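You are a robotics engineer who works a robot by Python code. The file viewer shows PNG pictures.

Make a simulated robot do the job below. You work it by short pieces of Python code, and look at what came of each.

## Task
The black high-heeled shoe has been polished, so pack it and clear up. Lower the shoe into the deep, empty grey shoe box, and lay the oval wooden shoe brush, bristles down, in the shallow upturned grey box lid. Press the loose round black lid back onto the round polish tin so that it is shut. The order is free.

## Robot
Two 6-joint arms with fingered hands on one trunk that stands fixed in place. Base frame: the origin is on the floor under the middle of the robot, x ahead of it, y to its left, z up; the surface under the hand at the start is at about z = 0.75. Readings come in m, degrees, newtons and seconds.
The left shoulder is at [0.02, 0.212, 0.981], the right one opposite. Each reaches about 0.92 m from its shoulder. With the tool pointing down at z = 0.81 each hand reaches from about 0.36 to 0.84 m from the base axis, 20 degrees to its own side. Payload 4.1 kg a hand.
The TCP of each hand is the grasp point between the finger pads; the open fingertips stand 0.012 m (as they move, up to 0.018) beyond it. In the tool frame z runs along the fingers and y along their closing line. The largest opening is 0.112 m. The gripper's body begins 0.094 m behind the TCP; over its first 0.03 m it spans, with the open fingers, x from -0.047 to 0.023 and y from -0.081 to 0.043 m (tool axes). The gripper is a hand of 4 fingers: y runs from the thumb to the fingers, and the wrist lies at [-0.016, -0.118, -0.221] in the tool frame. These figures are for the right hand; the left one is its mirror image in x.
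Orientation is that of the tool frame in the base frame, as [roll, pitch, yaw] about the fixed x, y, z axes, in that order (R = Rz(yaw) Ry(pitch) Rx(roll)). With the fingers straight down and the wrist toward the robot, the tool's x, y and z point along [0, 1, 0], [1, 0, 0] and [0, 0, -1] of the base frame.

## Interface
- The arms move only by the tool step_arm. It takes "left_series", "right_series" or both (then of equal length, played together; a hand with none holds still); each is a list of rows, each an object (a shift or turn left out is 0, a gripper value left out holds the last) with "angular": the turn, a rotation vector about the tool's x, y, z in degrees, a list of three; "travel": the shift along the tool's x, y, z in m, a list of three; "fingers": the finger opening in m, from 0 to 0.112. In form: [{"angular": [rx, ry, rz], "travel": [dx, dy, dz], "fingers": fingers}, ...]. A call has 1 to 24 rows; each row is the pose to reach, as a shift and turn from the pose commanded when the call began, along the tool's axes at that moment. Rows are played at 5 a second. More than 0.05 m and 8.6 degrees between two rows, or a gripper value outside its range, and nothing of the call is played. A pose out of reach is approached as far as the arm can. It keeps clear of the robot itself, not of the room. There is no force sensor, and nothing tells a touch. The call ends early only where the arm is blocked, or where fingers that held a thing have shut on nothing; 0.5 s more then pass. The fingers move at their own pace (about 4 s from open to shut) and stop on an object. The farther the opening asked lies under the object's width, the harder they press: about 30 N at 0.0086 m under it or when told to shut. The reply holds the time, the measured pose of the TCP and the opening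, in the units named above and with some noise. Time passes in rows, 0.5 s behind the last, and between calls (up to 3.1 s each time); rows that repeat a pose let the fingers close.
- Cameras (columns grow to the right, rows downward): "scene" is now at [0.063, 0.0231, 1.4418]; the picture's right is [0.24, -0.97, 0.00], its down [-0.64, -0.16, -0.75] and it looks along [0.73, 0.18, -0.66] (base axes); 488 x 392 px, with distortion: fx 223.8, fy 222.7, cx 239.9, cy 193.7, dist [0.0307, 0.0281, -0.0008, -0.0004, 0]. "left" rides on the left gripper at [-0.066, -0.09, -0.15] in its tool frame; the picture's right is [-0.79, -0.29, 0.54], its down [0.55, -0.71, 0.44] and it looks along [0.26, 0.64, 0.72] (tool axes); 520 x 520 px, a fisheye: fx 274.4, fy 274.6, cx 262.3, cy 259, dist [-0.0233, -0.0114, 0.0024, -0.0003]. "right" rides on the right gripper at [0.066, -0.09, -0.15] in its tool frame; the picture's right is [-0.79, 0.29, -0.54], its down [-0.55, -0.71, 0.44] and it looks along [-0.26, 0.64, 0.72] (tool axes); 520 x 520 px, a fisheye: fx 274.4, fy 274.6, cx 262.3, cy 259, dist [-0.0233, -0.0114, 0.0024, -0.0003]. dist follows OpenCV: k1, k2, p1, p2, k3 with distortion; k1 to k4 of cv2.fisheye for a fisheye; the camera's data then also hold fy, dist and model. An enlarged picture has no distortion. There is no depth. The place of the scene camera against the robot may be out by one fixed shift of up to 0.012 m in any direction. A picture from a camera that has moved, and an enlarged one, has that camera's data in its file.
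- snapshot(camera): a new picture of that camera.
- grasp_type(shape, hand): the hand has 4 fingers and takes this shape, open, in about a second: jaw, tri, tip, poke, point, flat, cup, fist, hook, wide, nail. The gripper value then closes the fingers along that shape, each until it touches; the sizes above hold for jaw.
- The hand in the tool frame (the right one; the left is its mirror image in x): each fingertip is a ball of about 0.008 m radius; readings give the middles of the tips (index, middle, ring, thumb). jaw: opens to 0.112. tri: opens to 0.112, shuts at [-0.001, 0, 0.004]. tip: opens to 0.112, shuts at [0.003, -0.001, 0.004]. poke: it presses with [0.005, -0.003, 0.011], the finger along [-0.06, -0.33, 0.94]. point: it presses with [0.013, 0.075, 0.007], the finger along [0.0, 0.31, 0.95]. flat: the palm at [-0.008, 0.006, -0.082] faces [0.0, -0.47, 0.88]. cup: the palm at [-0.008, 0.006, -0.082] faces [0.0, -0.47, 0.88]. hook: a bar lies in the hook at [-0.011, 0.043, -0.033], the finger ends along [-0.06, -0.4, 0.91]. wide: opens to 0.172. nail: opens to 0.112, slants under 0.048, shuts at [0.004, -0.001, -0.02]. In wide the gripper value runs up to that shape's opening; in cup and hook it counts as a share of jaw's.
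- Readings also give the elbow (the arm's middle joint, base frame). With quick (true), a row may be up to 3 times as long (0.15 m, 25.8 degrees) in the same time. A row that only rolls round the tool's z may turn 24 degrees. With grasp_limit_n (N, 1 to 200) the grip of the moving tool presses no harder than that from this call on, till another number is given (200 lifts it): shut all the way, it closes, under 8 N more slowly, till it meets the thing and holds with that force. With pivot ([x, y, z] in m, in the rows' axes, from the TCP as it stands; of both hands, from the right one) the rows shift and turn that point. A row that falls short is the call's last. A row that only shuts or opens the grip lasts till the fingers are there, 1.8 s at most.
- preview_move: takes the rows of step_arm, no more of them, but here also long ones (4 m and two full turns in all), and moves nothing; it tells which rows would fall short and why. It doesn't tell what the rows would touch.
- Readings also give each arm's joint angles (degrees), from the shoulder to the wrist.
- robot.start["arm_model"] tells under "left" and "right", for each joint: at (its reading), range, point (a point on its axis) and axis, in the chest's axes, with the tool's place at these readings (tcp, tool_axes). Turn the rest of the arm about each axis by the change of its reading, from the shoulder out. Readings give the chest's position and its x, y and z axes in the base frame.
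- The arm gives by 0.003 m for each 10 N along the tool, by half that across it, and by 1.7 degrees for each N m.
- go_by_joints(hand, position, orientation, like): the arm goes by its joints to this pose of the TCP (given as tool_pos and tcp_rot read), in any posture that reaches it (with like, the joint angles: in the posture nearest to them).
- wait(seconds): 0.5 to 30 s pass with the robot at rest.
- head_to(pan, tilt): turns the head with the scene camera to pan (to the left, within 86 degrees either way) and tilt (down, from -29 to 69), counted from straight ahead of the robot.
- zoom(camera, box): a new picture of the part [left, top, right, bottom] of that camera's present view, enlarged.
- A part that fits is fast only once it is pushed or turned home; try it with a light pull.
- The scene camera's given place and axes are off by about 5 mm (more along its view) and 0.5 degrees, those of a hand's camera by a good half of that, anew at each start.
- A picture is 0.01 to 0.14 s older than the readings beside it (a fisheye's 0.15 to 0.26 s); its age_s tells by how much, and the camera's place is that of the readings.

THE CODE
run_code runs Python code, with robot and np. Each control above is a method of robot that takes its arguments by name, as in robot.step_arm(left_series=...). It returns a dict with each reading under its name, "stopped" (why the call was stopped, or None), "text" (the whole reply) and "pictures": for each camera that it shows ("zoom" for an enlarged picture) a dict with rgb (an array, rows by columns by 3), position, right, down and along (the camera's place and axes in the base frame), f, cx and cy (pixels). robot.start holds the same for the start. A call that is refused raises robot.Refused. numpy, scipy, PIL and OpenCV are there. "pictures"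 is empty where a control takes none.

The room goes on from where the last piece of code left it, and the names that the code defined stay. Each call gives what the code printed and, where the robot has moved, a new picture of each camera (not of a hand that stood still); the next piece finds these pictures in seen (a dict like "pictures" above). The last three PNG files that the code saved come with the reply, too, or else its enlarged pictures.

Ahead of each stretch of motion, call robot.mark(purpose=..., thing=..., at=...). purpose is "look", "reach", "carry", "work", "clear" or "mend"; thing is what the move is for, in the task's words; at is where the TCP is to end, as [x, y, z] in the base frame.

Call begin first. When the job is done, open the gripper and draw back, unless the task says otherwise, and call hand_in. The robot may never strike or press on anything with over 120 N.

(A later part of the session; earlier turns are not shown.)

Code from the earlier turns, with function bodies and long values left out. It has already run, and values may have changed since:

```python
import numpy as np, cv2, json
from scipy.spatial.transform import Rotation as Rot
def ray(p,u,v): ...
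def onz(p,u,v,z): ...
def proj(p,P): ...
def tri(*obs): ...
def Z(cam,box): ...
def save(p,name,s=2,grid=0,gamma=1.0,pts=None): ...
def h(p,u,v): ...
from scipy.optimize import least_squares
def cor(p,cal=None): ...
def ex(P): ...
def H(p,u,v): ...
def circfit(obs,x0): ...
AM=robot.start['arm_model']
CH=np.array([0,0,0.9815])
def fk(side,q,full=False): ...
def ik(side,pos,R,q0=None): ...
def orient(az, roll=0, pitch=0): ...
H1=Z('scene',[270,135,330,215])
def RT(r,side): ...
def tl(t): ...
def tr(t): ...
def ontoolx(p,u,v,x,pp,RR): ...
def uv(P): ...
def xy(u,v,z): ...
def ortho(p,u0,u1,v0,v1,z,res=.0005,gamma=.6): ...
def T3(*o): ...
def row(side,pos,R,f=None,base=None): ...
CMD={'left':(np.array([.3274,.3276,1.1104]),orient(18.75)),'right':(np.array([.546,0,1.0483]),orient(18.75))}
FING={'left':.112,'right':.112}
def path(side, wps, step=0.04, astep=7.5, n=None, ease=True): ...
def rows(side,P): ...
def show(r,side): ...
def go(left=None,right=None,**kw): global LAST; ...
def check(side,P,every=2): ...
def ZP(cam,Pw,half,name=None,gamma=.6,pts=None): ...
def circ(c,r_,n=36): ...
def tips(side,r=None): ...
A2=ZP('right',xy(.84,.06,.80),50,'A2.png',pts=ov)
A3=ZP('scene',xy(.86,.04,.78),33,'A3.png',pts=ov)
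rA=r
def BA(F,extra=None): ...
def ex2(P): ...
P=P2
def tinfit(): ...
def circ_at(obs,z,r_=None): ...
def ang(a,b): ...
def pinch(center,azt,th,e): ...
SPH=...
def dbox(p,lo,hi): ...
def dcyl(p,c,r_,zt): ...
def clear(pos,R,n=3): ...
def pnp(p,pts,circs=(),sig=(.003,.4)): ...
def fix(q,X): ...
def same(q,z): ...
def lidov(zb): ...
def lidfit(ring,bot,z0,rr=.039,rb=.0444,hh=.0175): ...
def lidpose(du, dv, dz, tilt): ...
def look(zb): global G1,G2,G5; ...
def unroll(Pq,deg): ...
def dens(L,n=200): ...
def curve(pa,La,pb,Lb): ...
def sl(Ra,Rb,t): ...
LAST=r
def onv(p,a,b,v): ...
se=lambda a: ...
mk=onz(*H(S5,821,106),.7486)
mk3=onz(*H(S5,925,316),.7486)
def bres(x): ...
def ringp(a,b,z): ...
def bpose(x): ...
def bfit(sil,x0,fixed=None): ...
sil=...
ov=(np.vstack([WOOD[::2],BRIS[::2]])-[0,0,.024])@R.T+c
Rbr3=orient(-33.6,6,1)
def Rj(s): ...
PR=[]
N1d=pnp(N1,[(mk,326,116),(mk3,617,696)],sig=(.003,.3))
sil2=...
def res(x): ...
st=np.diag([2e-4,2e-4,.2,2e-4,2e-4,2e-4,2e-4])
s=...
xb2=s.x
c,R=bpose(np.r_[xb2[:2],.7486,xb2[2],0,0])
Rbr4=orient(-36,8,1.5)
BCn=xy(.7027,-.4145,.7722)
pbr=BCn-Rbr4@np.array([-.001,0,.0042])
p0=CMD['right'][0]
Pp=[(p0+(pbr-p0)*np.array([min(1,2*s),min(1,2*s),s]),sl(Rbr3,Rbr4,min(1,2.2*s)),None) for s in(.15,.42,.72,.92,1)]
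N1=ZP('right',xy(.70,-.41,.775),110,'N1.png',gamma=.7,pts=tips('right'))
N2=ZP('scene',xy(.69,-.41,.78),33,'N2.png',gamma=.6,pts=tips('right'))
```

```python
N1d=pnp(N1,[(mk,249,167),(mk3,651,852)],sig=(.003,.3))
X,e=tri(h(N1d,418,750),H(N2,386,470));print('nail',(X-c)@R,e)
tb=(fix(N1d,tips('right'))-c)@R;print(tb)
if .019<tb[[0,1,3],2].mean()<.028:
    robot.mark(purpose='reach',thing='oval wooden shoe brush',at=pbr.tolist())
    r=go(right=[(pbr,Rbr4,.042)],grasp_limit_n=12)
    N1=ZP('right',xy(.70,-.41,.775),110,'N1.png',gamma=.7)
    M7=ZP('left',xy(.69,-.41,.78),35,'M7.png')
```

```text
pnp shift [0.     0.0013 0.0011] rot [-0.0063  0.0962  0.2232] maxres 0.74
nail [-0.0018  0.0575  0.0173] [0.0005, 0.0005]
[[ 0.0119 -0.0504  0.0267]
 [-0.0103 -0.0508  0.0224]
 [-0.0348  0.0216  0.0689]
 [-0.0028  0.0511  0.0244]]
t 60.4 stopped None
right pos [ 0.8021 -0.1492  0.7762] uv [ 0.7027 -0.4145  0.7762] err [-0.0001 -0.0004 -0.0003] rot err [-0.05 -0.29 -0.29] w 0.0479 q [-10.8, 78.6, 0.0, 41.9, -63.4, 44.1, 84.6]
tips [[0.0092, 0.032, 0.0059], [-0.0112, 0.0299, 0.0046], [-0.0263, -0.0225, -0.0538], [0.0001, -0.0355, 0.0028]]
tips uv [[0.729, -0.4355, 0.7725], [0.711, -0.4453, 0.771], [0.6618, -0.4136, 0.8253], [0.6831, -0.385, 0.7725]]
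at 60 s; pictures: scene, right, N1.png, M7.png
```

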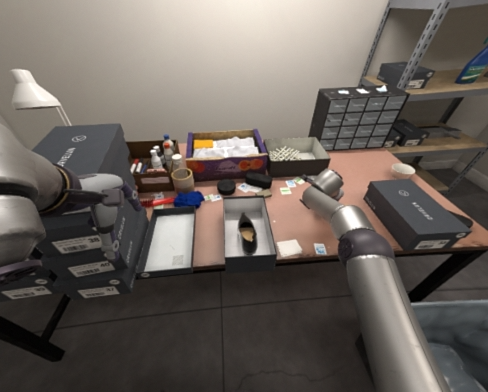

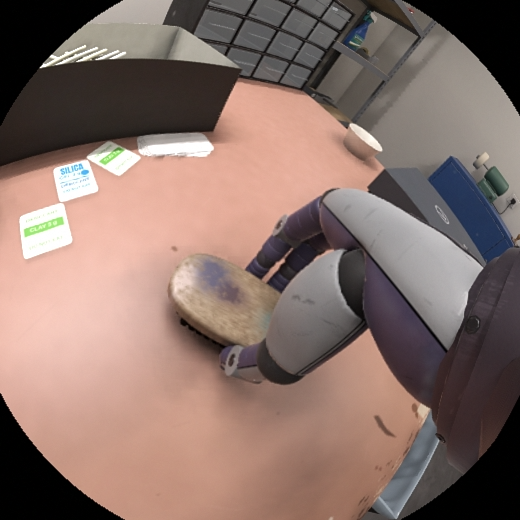

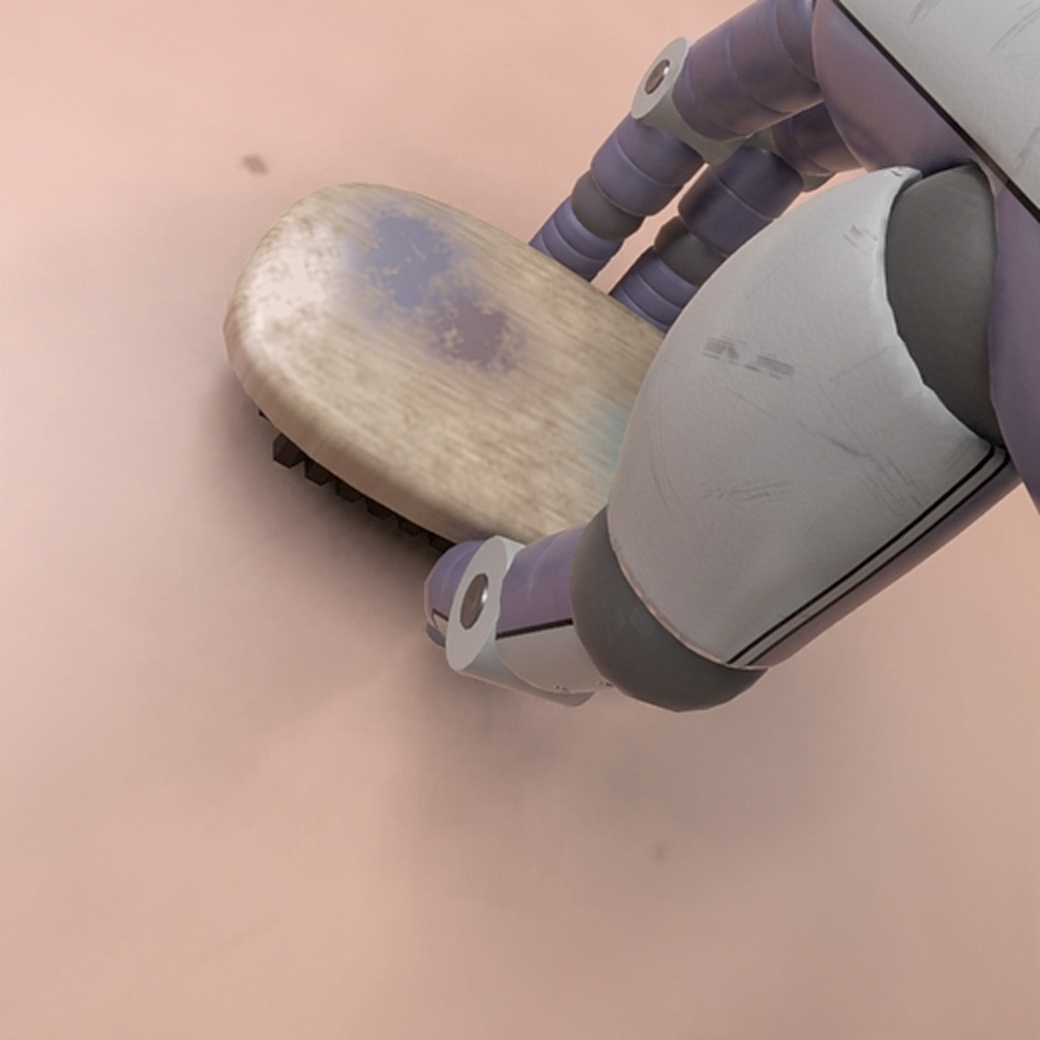

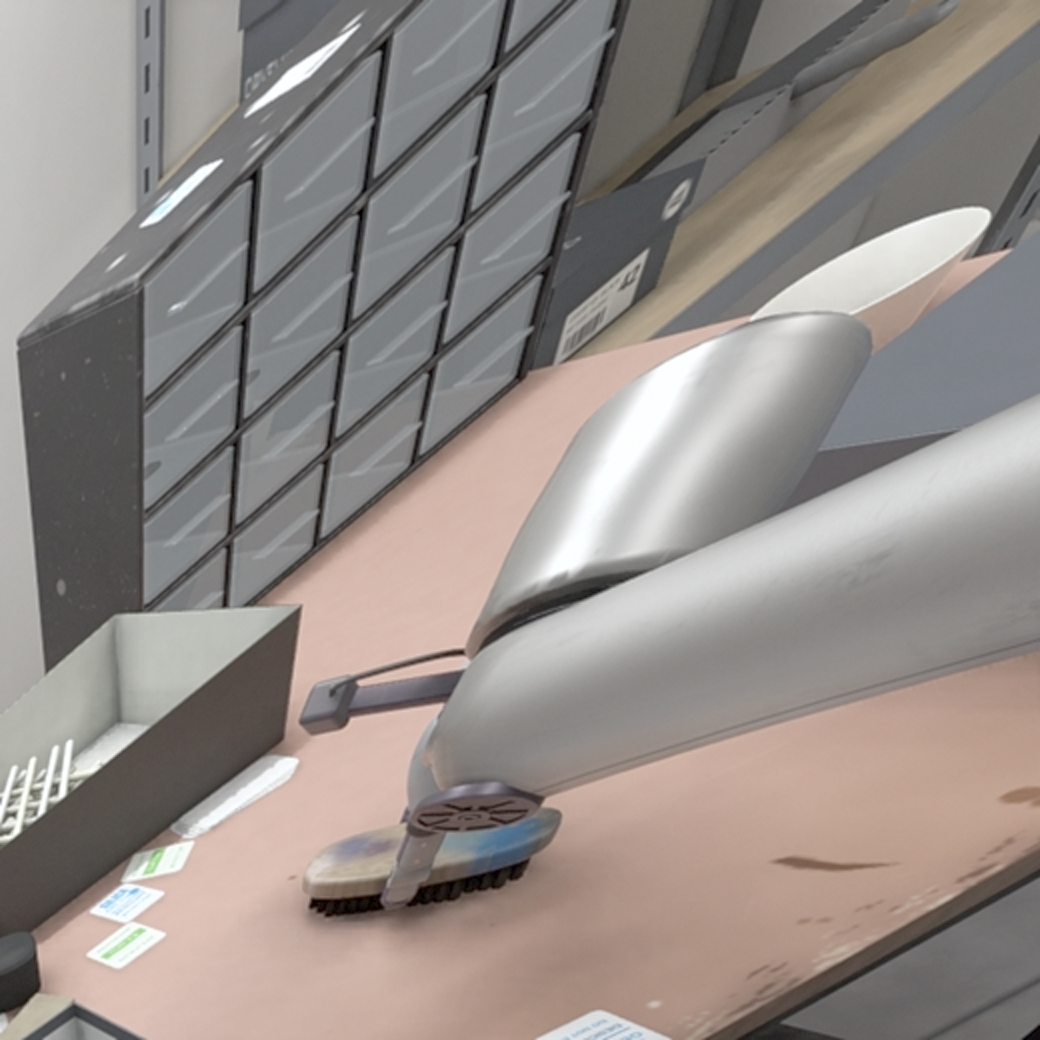

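```python
def fkax(side,q):
    m=AM[side]; T=np.eye(4); pts=[];axs=[]
    for i in range(7):
        a=np.array(m['axis'][i]);p=np.array(m['point'][i]);pts.append(T[:3,:3]@p+T[:3,3]+CH);axs.append(T[:3,:3]@a)
        if np.linalg.norm(a)<.5: continue
        R=Rot.from_rotvec(a/np.linalg.norm(a)*np.radians(q[i]-m['at'][i])).as_matrix();Ti=np.eye(4);Ti[:3,:3]=R;Ti[:3,3]=p-R@p;T=T@Ti
    return np.array(pts),np.array(axs)
X,e=tri(H(A2,335,562),H(A3,533,378));pt,axx=fkax('left',rA['left_joint angles']);print('disc',(X-pt[5])@axx[5],np.linalg.norm(np.cross(X-pt[5],axx[5])),e)
pt,axx=fkax('right',robot.start['right_joint angles']);print(proj(cor(H1),[pt[5]+.08*axx[5],pt[5]-.08*axx[5]])*2)
def seg(p,a,b):t=np.clip((p-a)@(b-a)/((b-a)@(b-a)),0,1);return np.linalg.norm(p-a-t*(b-a))
pL,RL=RT(LAST,'left')
LS=[(pL+RL@np.array(c_),r_) for c_,r_ in SPH.values()]
def armclear(Pq):
    q=LAST['right_joint angles']
    for i,(p,R_,f) in enumerate(Pq):
        q,e=ik('right',p,R_,q);pt,axx=fkax('right',q)
        caps=[(pt[1],pt[3],.06),(pt[4],pt[5]+.04*axx[5],.05),(pt[5],pt[5]+.06*axx[5],.045),(pt[6],pt[5]+(pt[5]-pt[6])*.6,.048),(p+R_@[.069,-.098,-.159],p+R_@[.03,-.09,-.17],.02)]
        dl=min(seg(c_,a,b)-r_-rr for c_,r_ in LS for a,b,rr in caps);ds=min(seg(xy(.475,-.075,.884),a,b)-rr for a,b,rr in caps)
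        print(i,uv(p).round(3),q.round(0),'e%.4f left %.3f shoe %.3f camv %.3f'%(e,dl,ds,uv(p+R_@[.069,-.098,-.159])[1]))
Rpl=orient(62,8,1.5);ppl=xy(.592,.192,.7765+.0022)
FING['right']=.035
PR=path('right',[(pbr+xy(-.015,.005,.12),orient(-30,8,1.5),None),(xy(.63,-.1,.945),orient(20,8,1.5),None),(xy(.592,.18,.90),orient(56,8,1.5),None),(ppl+[0,0,.04],Rpl,None)],step=.044,astep=8)
armclear(PR+[(ppl,Rpl,None)]);print(robot.preview_move(right_series=rows('right',PR+[(ppl,Rpl,None)]))['text'])
```

```text
disc -0.10029700837386152 0.0024769647093291366 [0.0008, 0.0008]
[[ 572.1033  265.0166]
 [1177.6311 -344.8453]]
0 [ 0.701 -0.413  0.791] [-11.  76.   0.  45. -63.  44.  85.] e0.0000 left 0.367 shoe 0.209 camv -0.303
1 [ 0.697 -0.407  0.819] [-12.  72.   0.  50. -63.  43.  84.] e0.0000 left 0.358 shoe 0.216 camv -0.297
2 [ 0.689 -0.387  0.856] [-14.  65.   0.  57. -62.  41.  81.] e0.0000 left 0.346 shoe 0.222 camv -0.280
3 [ 0.68  -0.356  0.885] [-16.  60.   0.  64. -62.  38.  79.] e0.0000 left 0.333 shoe 0.223 camv -0.253
4 [ 0.672 -0.318  0.904] [-19.  57.   0.  69. -61.  36.  76.] e0.0000 left 0.320 shoe 0.219 camv -0.221
5 [ 0.663 -0.277  0.917] [-22.  54.   0.  74. -60.  33.  72.] e0.0000 left 0.308 shoe 0.213 camv -0.187
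6 [ 0.655 -0.235  0.924] [-25.  52.   0.  77. -58.  30.  68.] e0.0000 left 0.295 shoe 0.207 camv -0.154
7 [ 0.648 -0.193  0.929] [-28.  52.   0.  79. -54.  28.  63.] e0.0000 left 0.274 shoe 0.201 camv -0.121
8 [ 0.64  -0.15   0.932] [-31.  52.   0.  79. -50.  27.  56.] e0.0000 left 0.252 shoe 0.197 camv -0.089
9 [ 0.633 -0.107  0.933] [-34.  53.   0.  79. -44.  26.  49.] e0.0000 left 0.226 shoe 0.185 camv -0.057
10 [ 0.626 -0.064  0.933] [-37.  54.   0.  76. -37.  26.  40.] e0.0000 left 0.193 shoe 0.176 camv -0.025
11 [ 0.62  -0.021  0.93 ] [-40.  56.   0.  73. -30.  26.  32.] e0.0000 left 0.160 shoe 0.170 camv 0.007
12 [0.614 0.022 0.925] [-43.  59.   0.  69. -23.  28.  23.] e0.0000 left 0.128 shoe 0.168 camv 0.039
13 [0.608 0.064 0.918] [-46.  63.   0.  63. -17.  30.  16.] e0.0000 left 0.098 shoe 0.171 camv 0.070
14 [0.602 0.105 0.906] [-48.  67.   0.  56. -11.  33.   8.] e0.0000 left 0.073 shoe 0.176 camv 0.101
15 [0.597 0.144 0.888] [-50.  73.   0.  48.  -5.  36.   0.] e0.0000 left 0.051 shoe 0.182 camv 0.128
16 [0.593 0.176 0.859] [-51.  80.   0.  39.  -0.  40.  -7.] e0.0000 left 0.038 shoe 0.183 camv 0.150
17 [0.592 0.189 0.833] [-51.  84.   0.  33.   2.  42. -11.] e0.0000 left 0.042 shoe 0.176 camv 0.157
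18 [0.592 0.192 0.819] [-50.  86.   0.  31.   3.  42. -13.] e0.0000 left 0.049 shoe 0.169 camv 0.158
19 [0.592 0.192 0.779] [-50.  89.   0.  33.   4.  38. -15.] e0.0000 left 0.068 shoe 0.145 camv 0.158
every row is in reach
right fingertips at the last pose, as now bent (base frame): [[0.497, 0.416, 0.776], [0.513, 0.405, 0.773], [0.509, 0.346, 0.828], [0.473, 0.352, 0.775]]
at 60 s; pictures: scene
```

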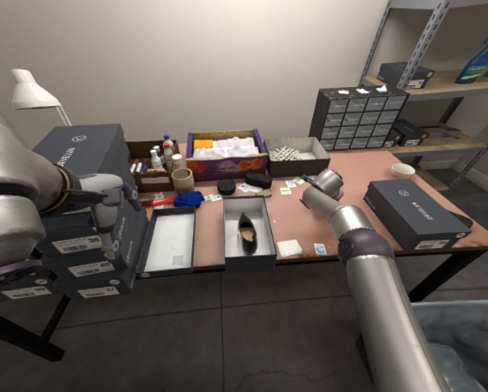

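```python
ppl=xy(.592,.189,.7765+.0018)
PR=path('right',[(pbr+xy(-.015,.005,.12),orient(-30,8,1.5),None),(xy(.63,-.1,.945),orient(20,8,1.5),None),(xy(.594,.165,.895),orient(56,8,1.5),None),(ppl+[0,0,.03],Rpl,None)],step=.044,astep=8)
assert 'every row' in robot.preview_move(right_series=rows('right',PR))['text']
robot.mark(purpose='carry',thing='oval wooden shoe brush',at=ppl.tolist())
Nold=N1;pG,RG=RT(LAST,'right');BT=((np.vstack([ringp(.0633,.0278,.0183)[::2],ringp(.058,.023,0)[::4]])@R.T+c)-pG)@RG
r=go(right=PR,grasp_limit_n=14)
pR,RR=RT(r,'right');ov=np.vstack([pR+BT@RR.T]+[P[k] for k in('lidFL','lidFR','lidNL','lidNR')])
N1=ZP('right',pR,110,'N1.png',gamma=.7,pts=ov)
M7=ZP('left',pR,60,'M7.png',pts=ov)
N2=ZP('scene',pR,40,'N2.png',pts=ov)
```

```text
t 64.6 stopped None
right pos [0.4909 0.3778 0.8079] uv [0.5905 0.1871 0.8079] err [-0.0008 -0.0023 -0.0004] rot err [ 0.01 -0.1   0.01] w 0.0472 q [-50.1, 85.7, 0.0, 33.9, 3.8, 39.8, -13.9]
tips [[0.0099, 0.0306, 0.0054], [-0.0113, 0.0299, 0.0029], [-0.0284, -0.0242, -0.0633], [0.0001, -0.0355, 0.0028]]
tips uv [[0.6063, 0.2155, 0.8047], [0.62, 0.1992, 0.8043], [0.596, 0.1425, 0.866], [0.5639, 0.1638, 0.8042]]
at 65 s; pictures: scene, right, N1.png, M7.png, N2.png
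```

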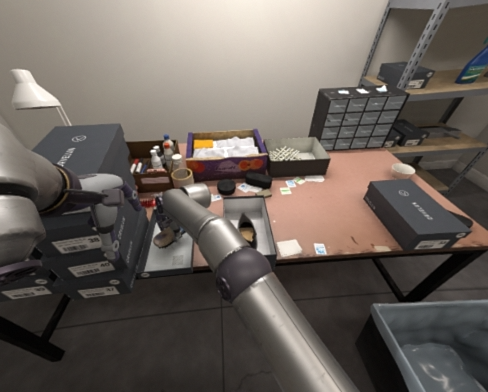

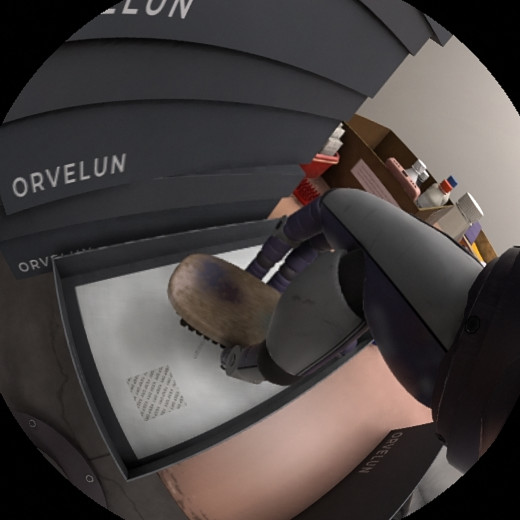

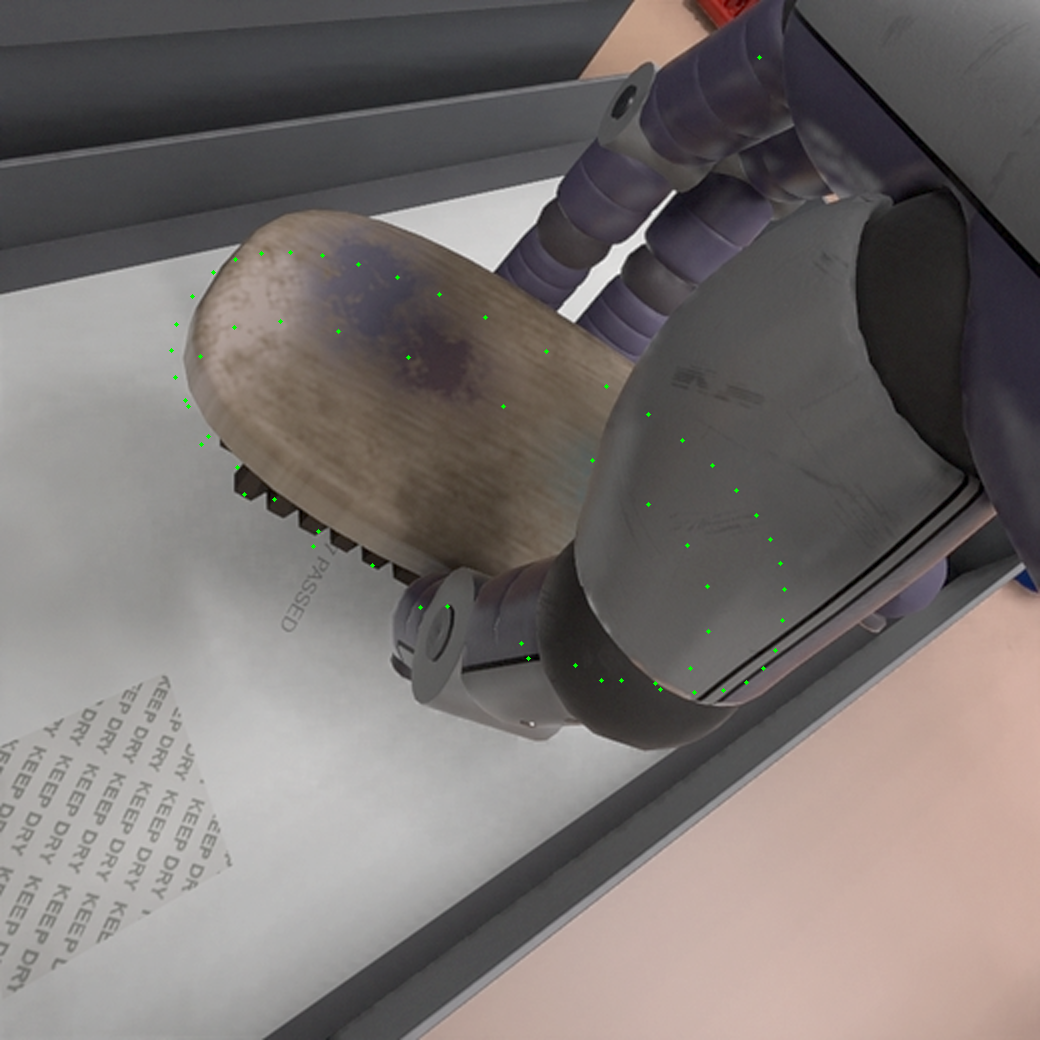

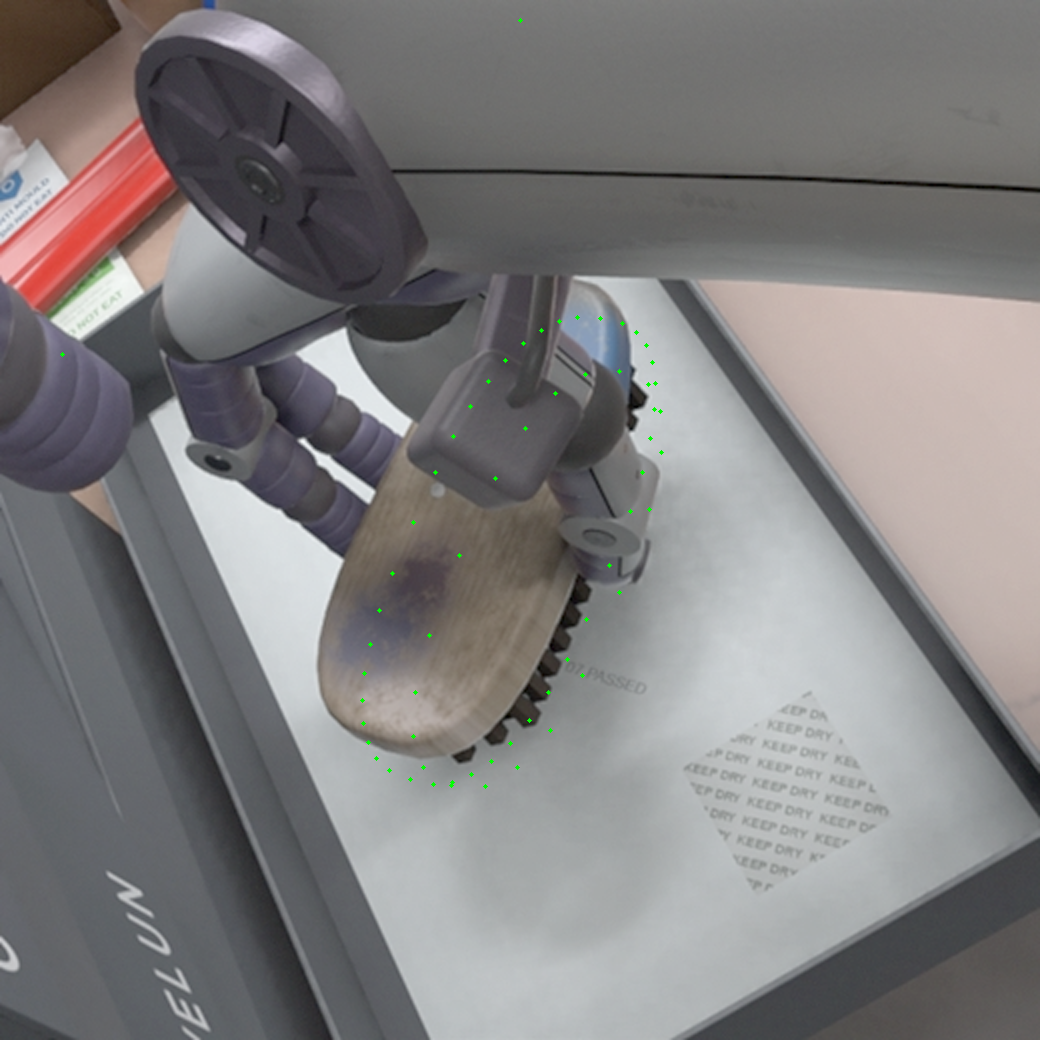

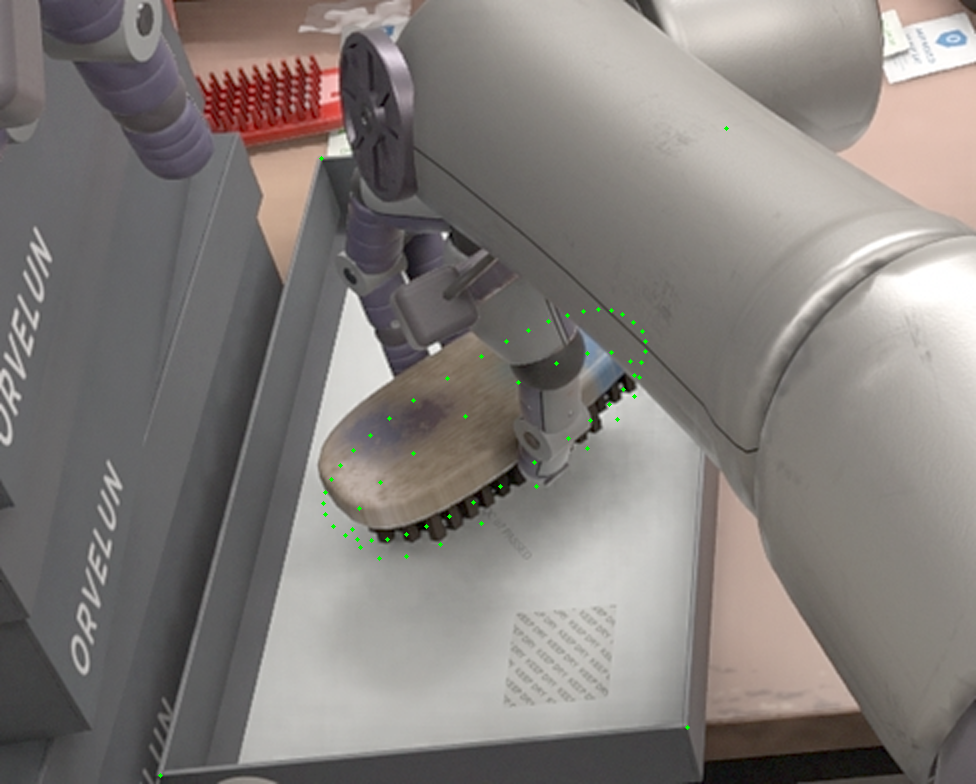

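```python
pf=ppl+xy(0,.002,-.0025);p0=CMD['right'][0]
robot.mark(purpose='carry',thing='oval wooden shoe brush',at=pf.tolist())
r=go(right=[(p0+(pf-p0)*s,Rpl,None) for s in(.18,.48,.76,.92,1)])
pR,RR=RT(r,'right')
N1=ZP('right',pR,110,'N1.png',gamma=.9)
N2=ZP('scene',pR,33,'N2.png',gamma=.9)
```

```text
t 65.8 stopped None
right pos [0.4902 0.3829 0.7781] uv [0.5916 0.1922 0.7781] err [-0.0008  0.0009  0.0023] rot err [-0.1  -0.1   0.11] w 0.0476 q [-49.7, 88.3, 0.0, 33.8, 4.3, 37.1, -14.7]
tips [[0.0085, 0.0306, 0.0033], [-0.0113, 0.0299, 0.0029], [-0.0284, -0.0242, -0.0633], [-0.0005, -0.0362, 0.0033]]
tips uv [[0.6085, 0.2192, 0.7768], [0.6211, 0.2041, 0.7745], [0.597, 0.1475, 0.8362], [0.5648, 0.168, 0.7738]]
at 66 s; pictures: scene, right, N1.png, N2.png
```

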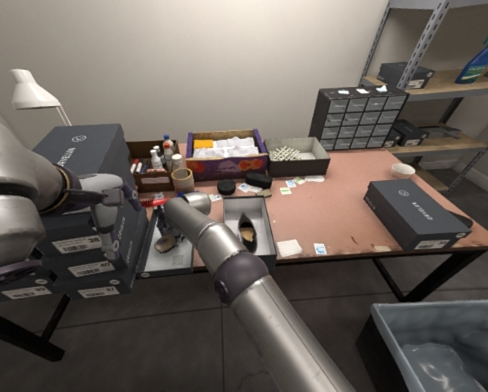

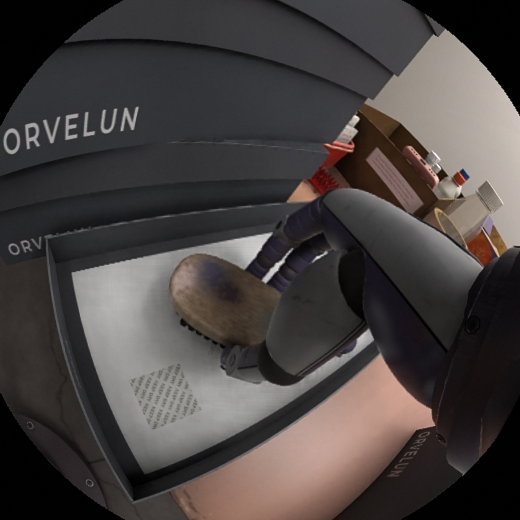

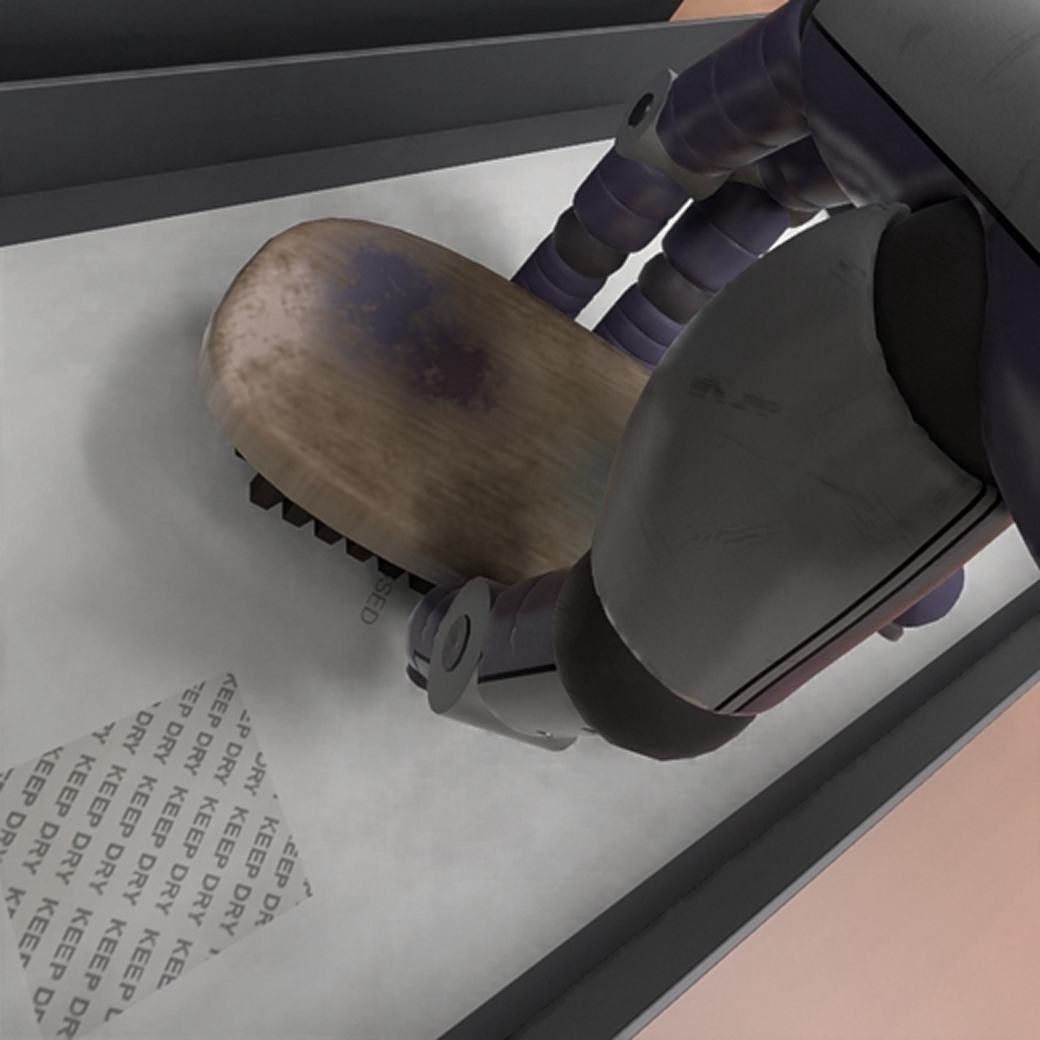

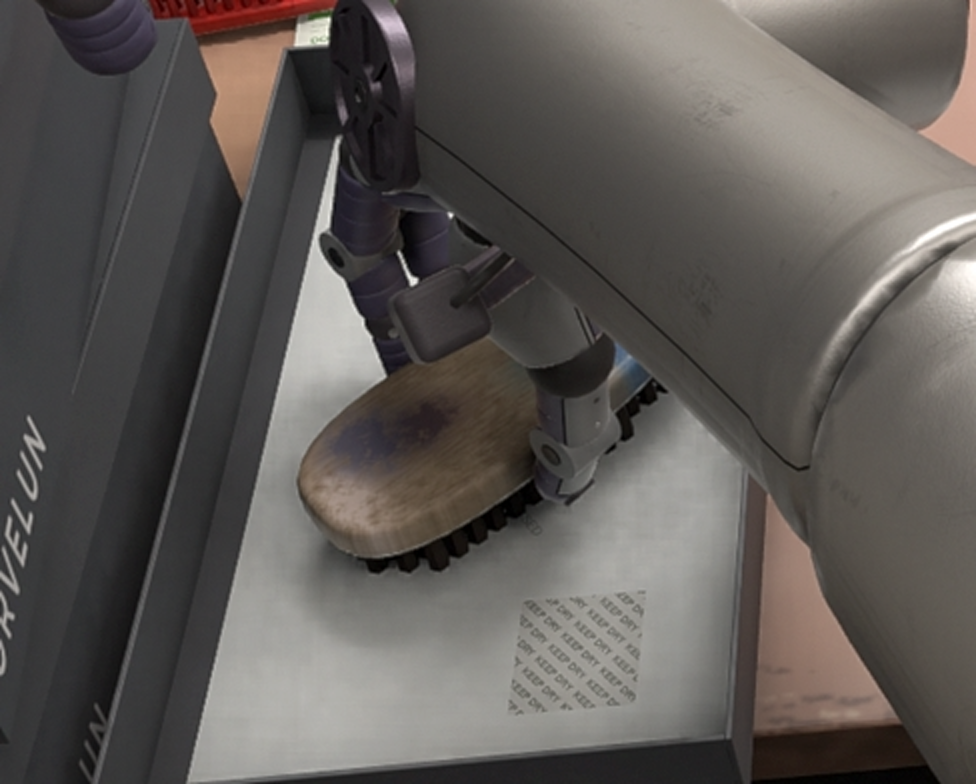

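```python
FING['right']=.08
pend=xy(.52,-.18,1.04)
PR=path('right',[(pf+xy(-.003,-.006,.10),orient(58,6,1.5),.085),(xy(.56,.03,.98),orient(38,2,1),.1),(pend,orient(19),.11)],step=.045,astep=8)
armclear(PR)
assert 'every row' in robot.preview_move(right_series=rows('right',PR))['text']
robot.mark(purpose='clear',thing='oval wooden shoe brush',at=pend.tolist())
r=go(right=[(pf,Rpl,.08)])
assert r['right_gripper_width']>.072
r=go(right=PR)
F1=ZP('scene',xy(.65,.05,.78),62,'F1.png',gamma=.7)
F2=ZP('right',xy(.87,.04,.77),45,'F2.png',gamma=.5)
F3=ZP('left',xy(.60,.06,.78),115,'F3.png',gamma=.7)
```

```text
0 [0.592 0.19  0.79 ] [-50.  87.   0.  35.   3.  37. -13.] e0.0000 left 0.062 shoe 0.150 camv 0.157
1 [0.59  0.185 0.817] [-51.  83.   0.  39.   1.  36. -10.] e0.0000 left 0.046 shoe 0.164 camv 0.157
2 [0.587 0.171 0.855] [-51.  77.   0.  47.  -4.  35.  -4.] e0.0000 left 0.030 shoe 0.179 camv 0.151
3 [0.583 0.15  0.89 ] [-52.  70.   0.  55.  -9.  33.   3.] e0.0000 left 0.032 shoe 0.187 camv 0.138
4 [0.577 0.12  0.919] [-51.  64.   0.  63. -16.  31.  11.] e0.0000 left 0.039 shoe 0.193 camv 0.119
5 [0.571 0.086 0.941] [-50.  58.   0.  71. -23.  30.  20.] e0.0000 left 0.055 shoe 0.197 camv 0.096
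6 [0.564 0.05  0.959] [-49.  53.   0.  78. -29.  29.  27.] e0.0000 left 0.078 shoe 0.203 camv 0.070
7 [0.557 0.013 0.976] [-47.  48.   0.  83. -34.  29.  33.] e0.0000 left 0.103 shoe 0.211 camv 0.043
8 [ 0.549 -0.025  0.99 ] [-45.  44.   0.  88. -38.  30.  37.] e0.0000 left 0.132 shoe 0.223 camv 0.014
9 [ 0.542 -0.064  1.004] [-43.  40.   0.  91. -41.  31.  40.] e0.0000 left 0.160 shoe 0.237 camv -0.016
10 [ 0.535 -0.102  1.017] [-41.  36.   0.  93. -42.  32.  42.] e0.0000 left 0.177 shoe 0.255 camv -0.046
11 [ 0.527 -0.141  1.029] [-39.  33.   0.  95. -43.  34.  43.] e0.0000 left 0.198 shoe 0.275 camv -0.078
12 [ 0.522 -0.167  1.036] [-37.  31.   0.  96. -44.  36.  43.] e0.0000 left 0.213 shoe 0.289 camv -0.099
13 [ 0.52 -0.18  1.04] [-36.  30.   0.  96. -44.  36.  43.] e0.0000 left 0.221 shoe 0.297 camv -0.109
t 67.4 stopped None
right pos [0.4903 0.3825 0.7762] uv [0.5916 0.1917 0.7762] err [-0.0007  0.0005  0.0004] rot err [-0.   -0.    0.11] w 0.0799 q [-49.7, 88.5, 0.0, 33.8, 4.3, 37.0, -14.7]
tips [[0.0094, 0.0468, 0.0042], [-0.0107, 0.0482, 0.0048], [-0.0268, -0.0209, -0.046], [0.0004, -0.0493, 0.0028]]
tips uv [[0.6198, 0.2304, 0.7746], [0.6342, 0.2166, 0.7712], [0.5972, 0.1525, 0.8175], [0.5544, 0.1595, 0.7722]]
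t 70.7 stopped None
right pos [0.5499 0.0088 1.0394] uv [ 0.5197 -0.1798  1.0394] err [-0.0003  0.0001 -0.0006] rot err [ 0.2  0.3 -0.3] w 0.1071 q [-36.0, 30.0, 0.0, 95.1, -42.4, 36.4, 41.4]
tips [[0.0118, 0.0621, 0.0033], [-0.0115, 0.0618, 0.0051], [-0.0267, -0.0217, -0.0471], [0.0004, -0.0629, 0.0017]]
tips uv [[0.582, -0.1687, 1.0359], [0.5814, -0.192, 1.034], [0.4979, -0.2065, 1.0864], [0.4569, -0.1786, 1.0379]]
at 71 s; pictures: scene, right, F1.png, F2.png, F3.png
```

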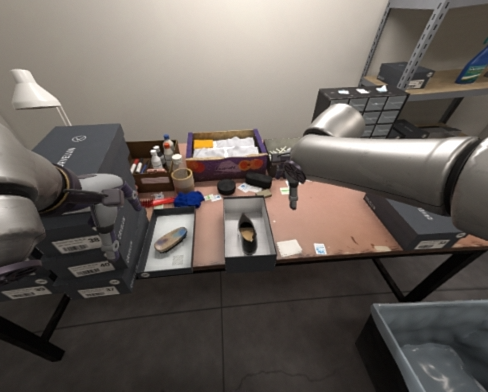

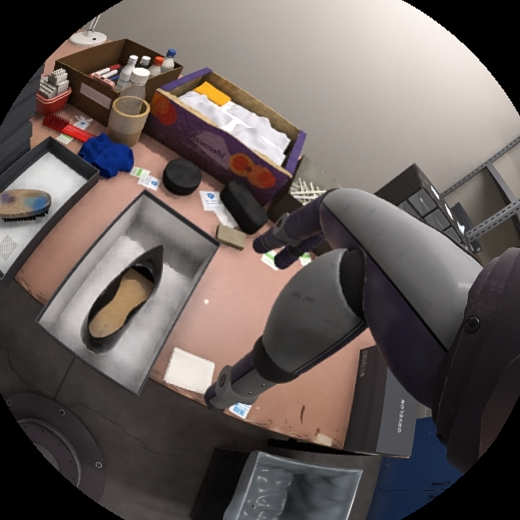

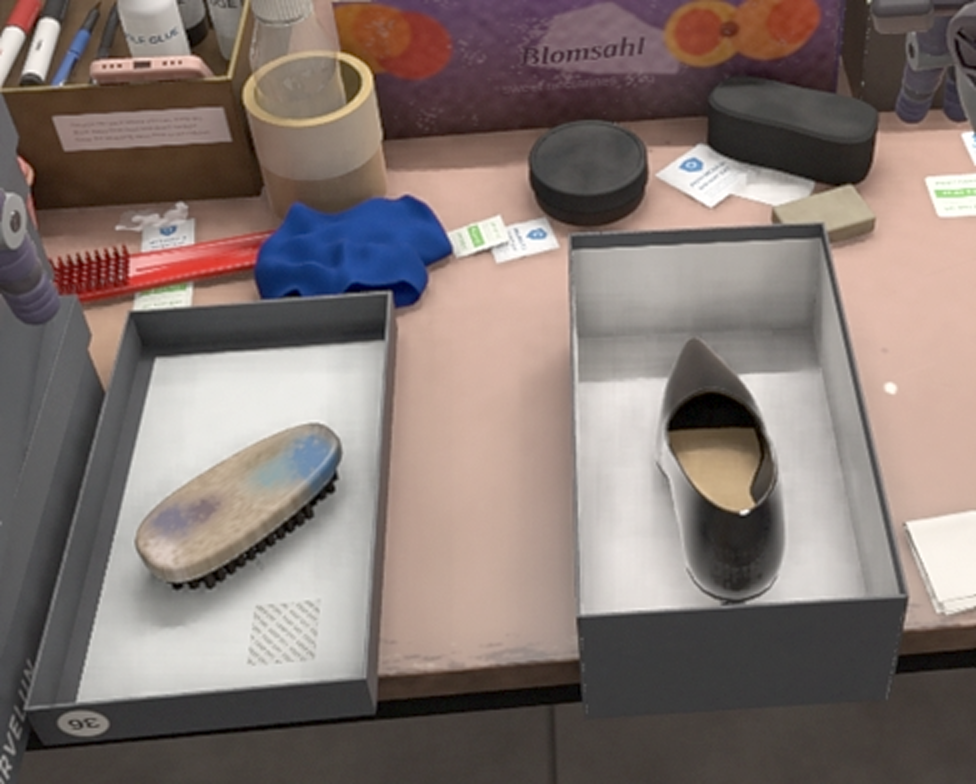

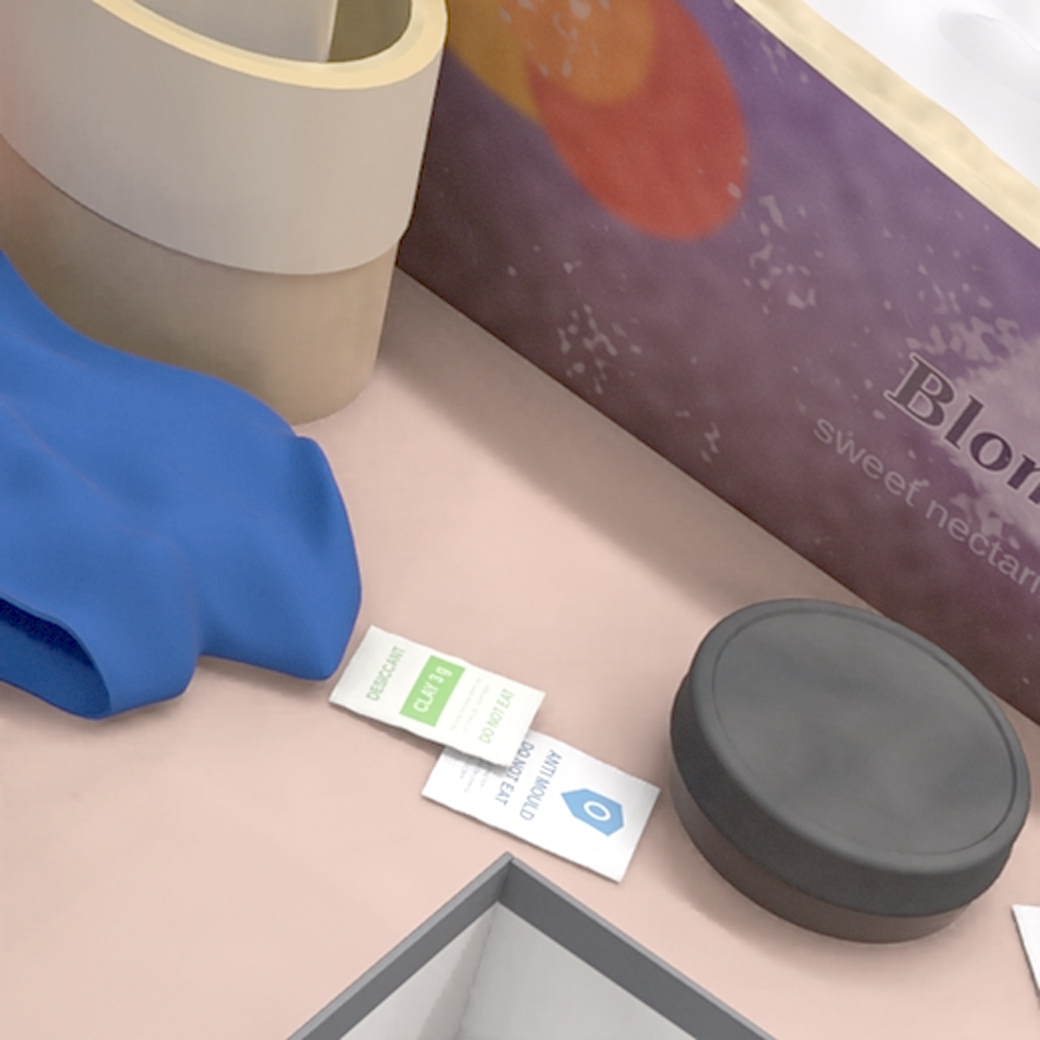

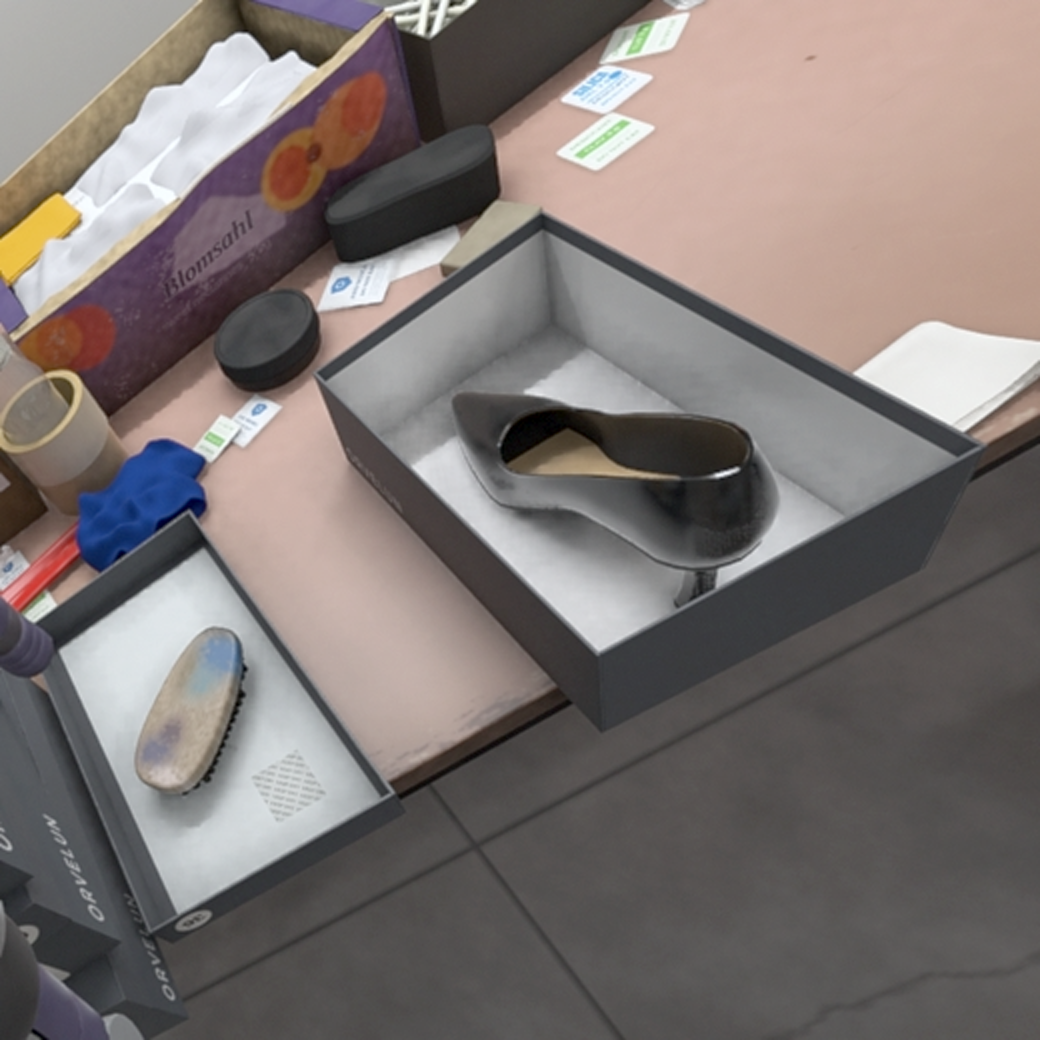

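Request:
hand_in()

```text
Handed in.
```

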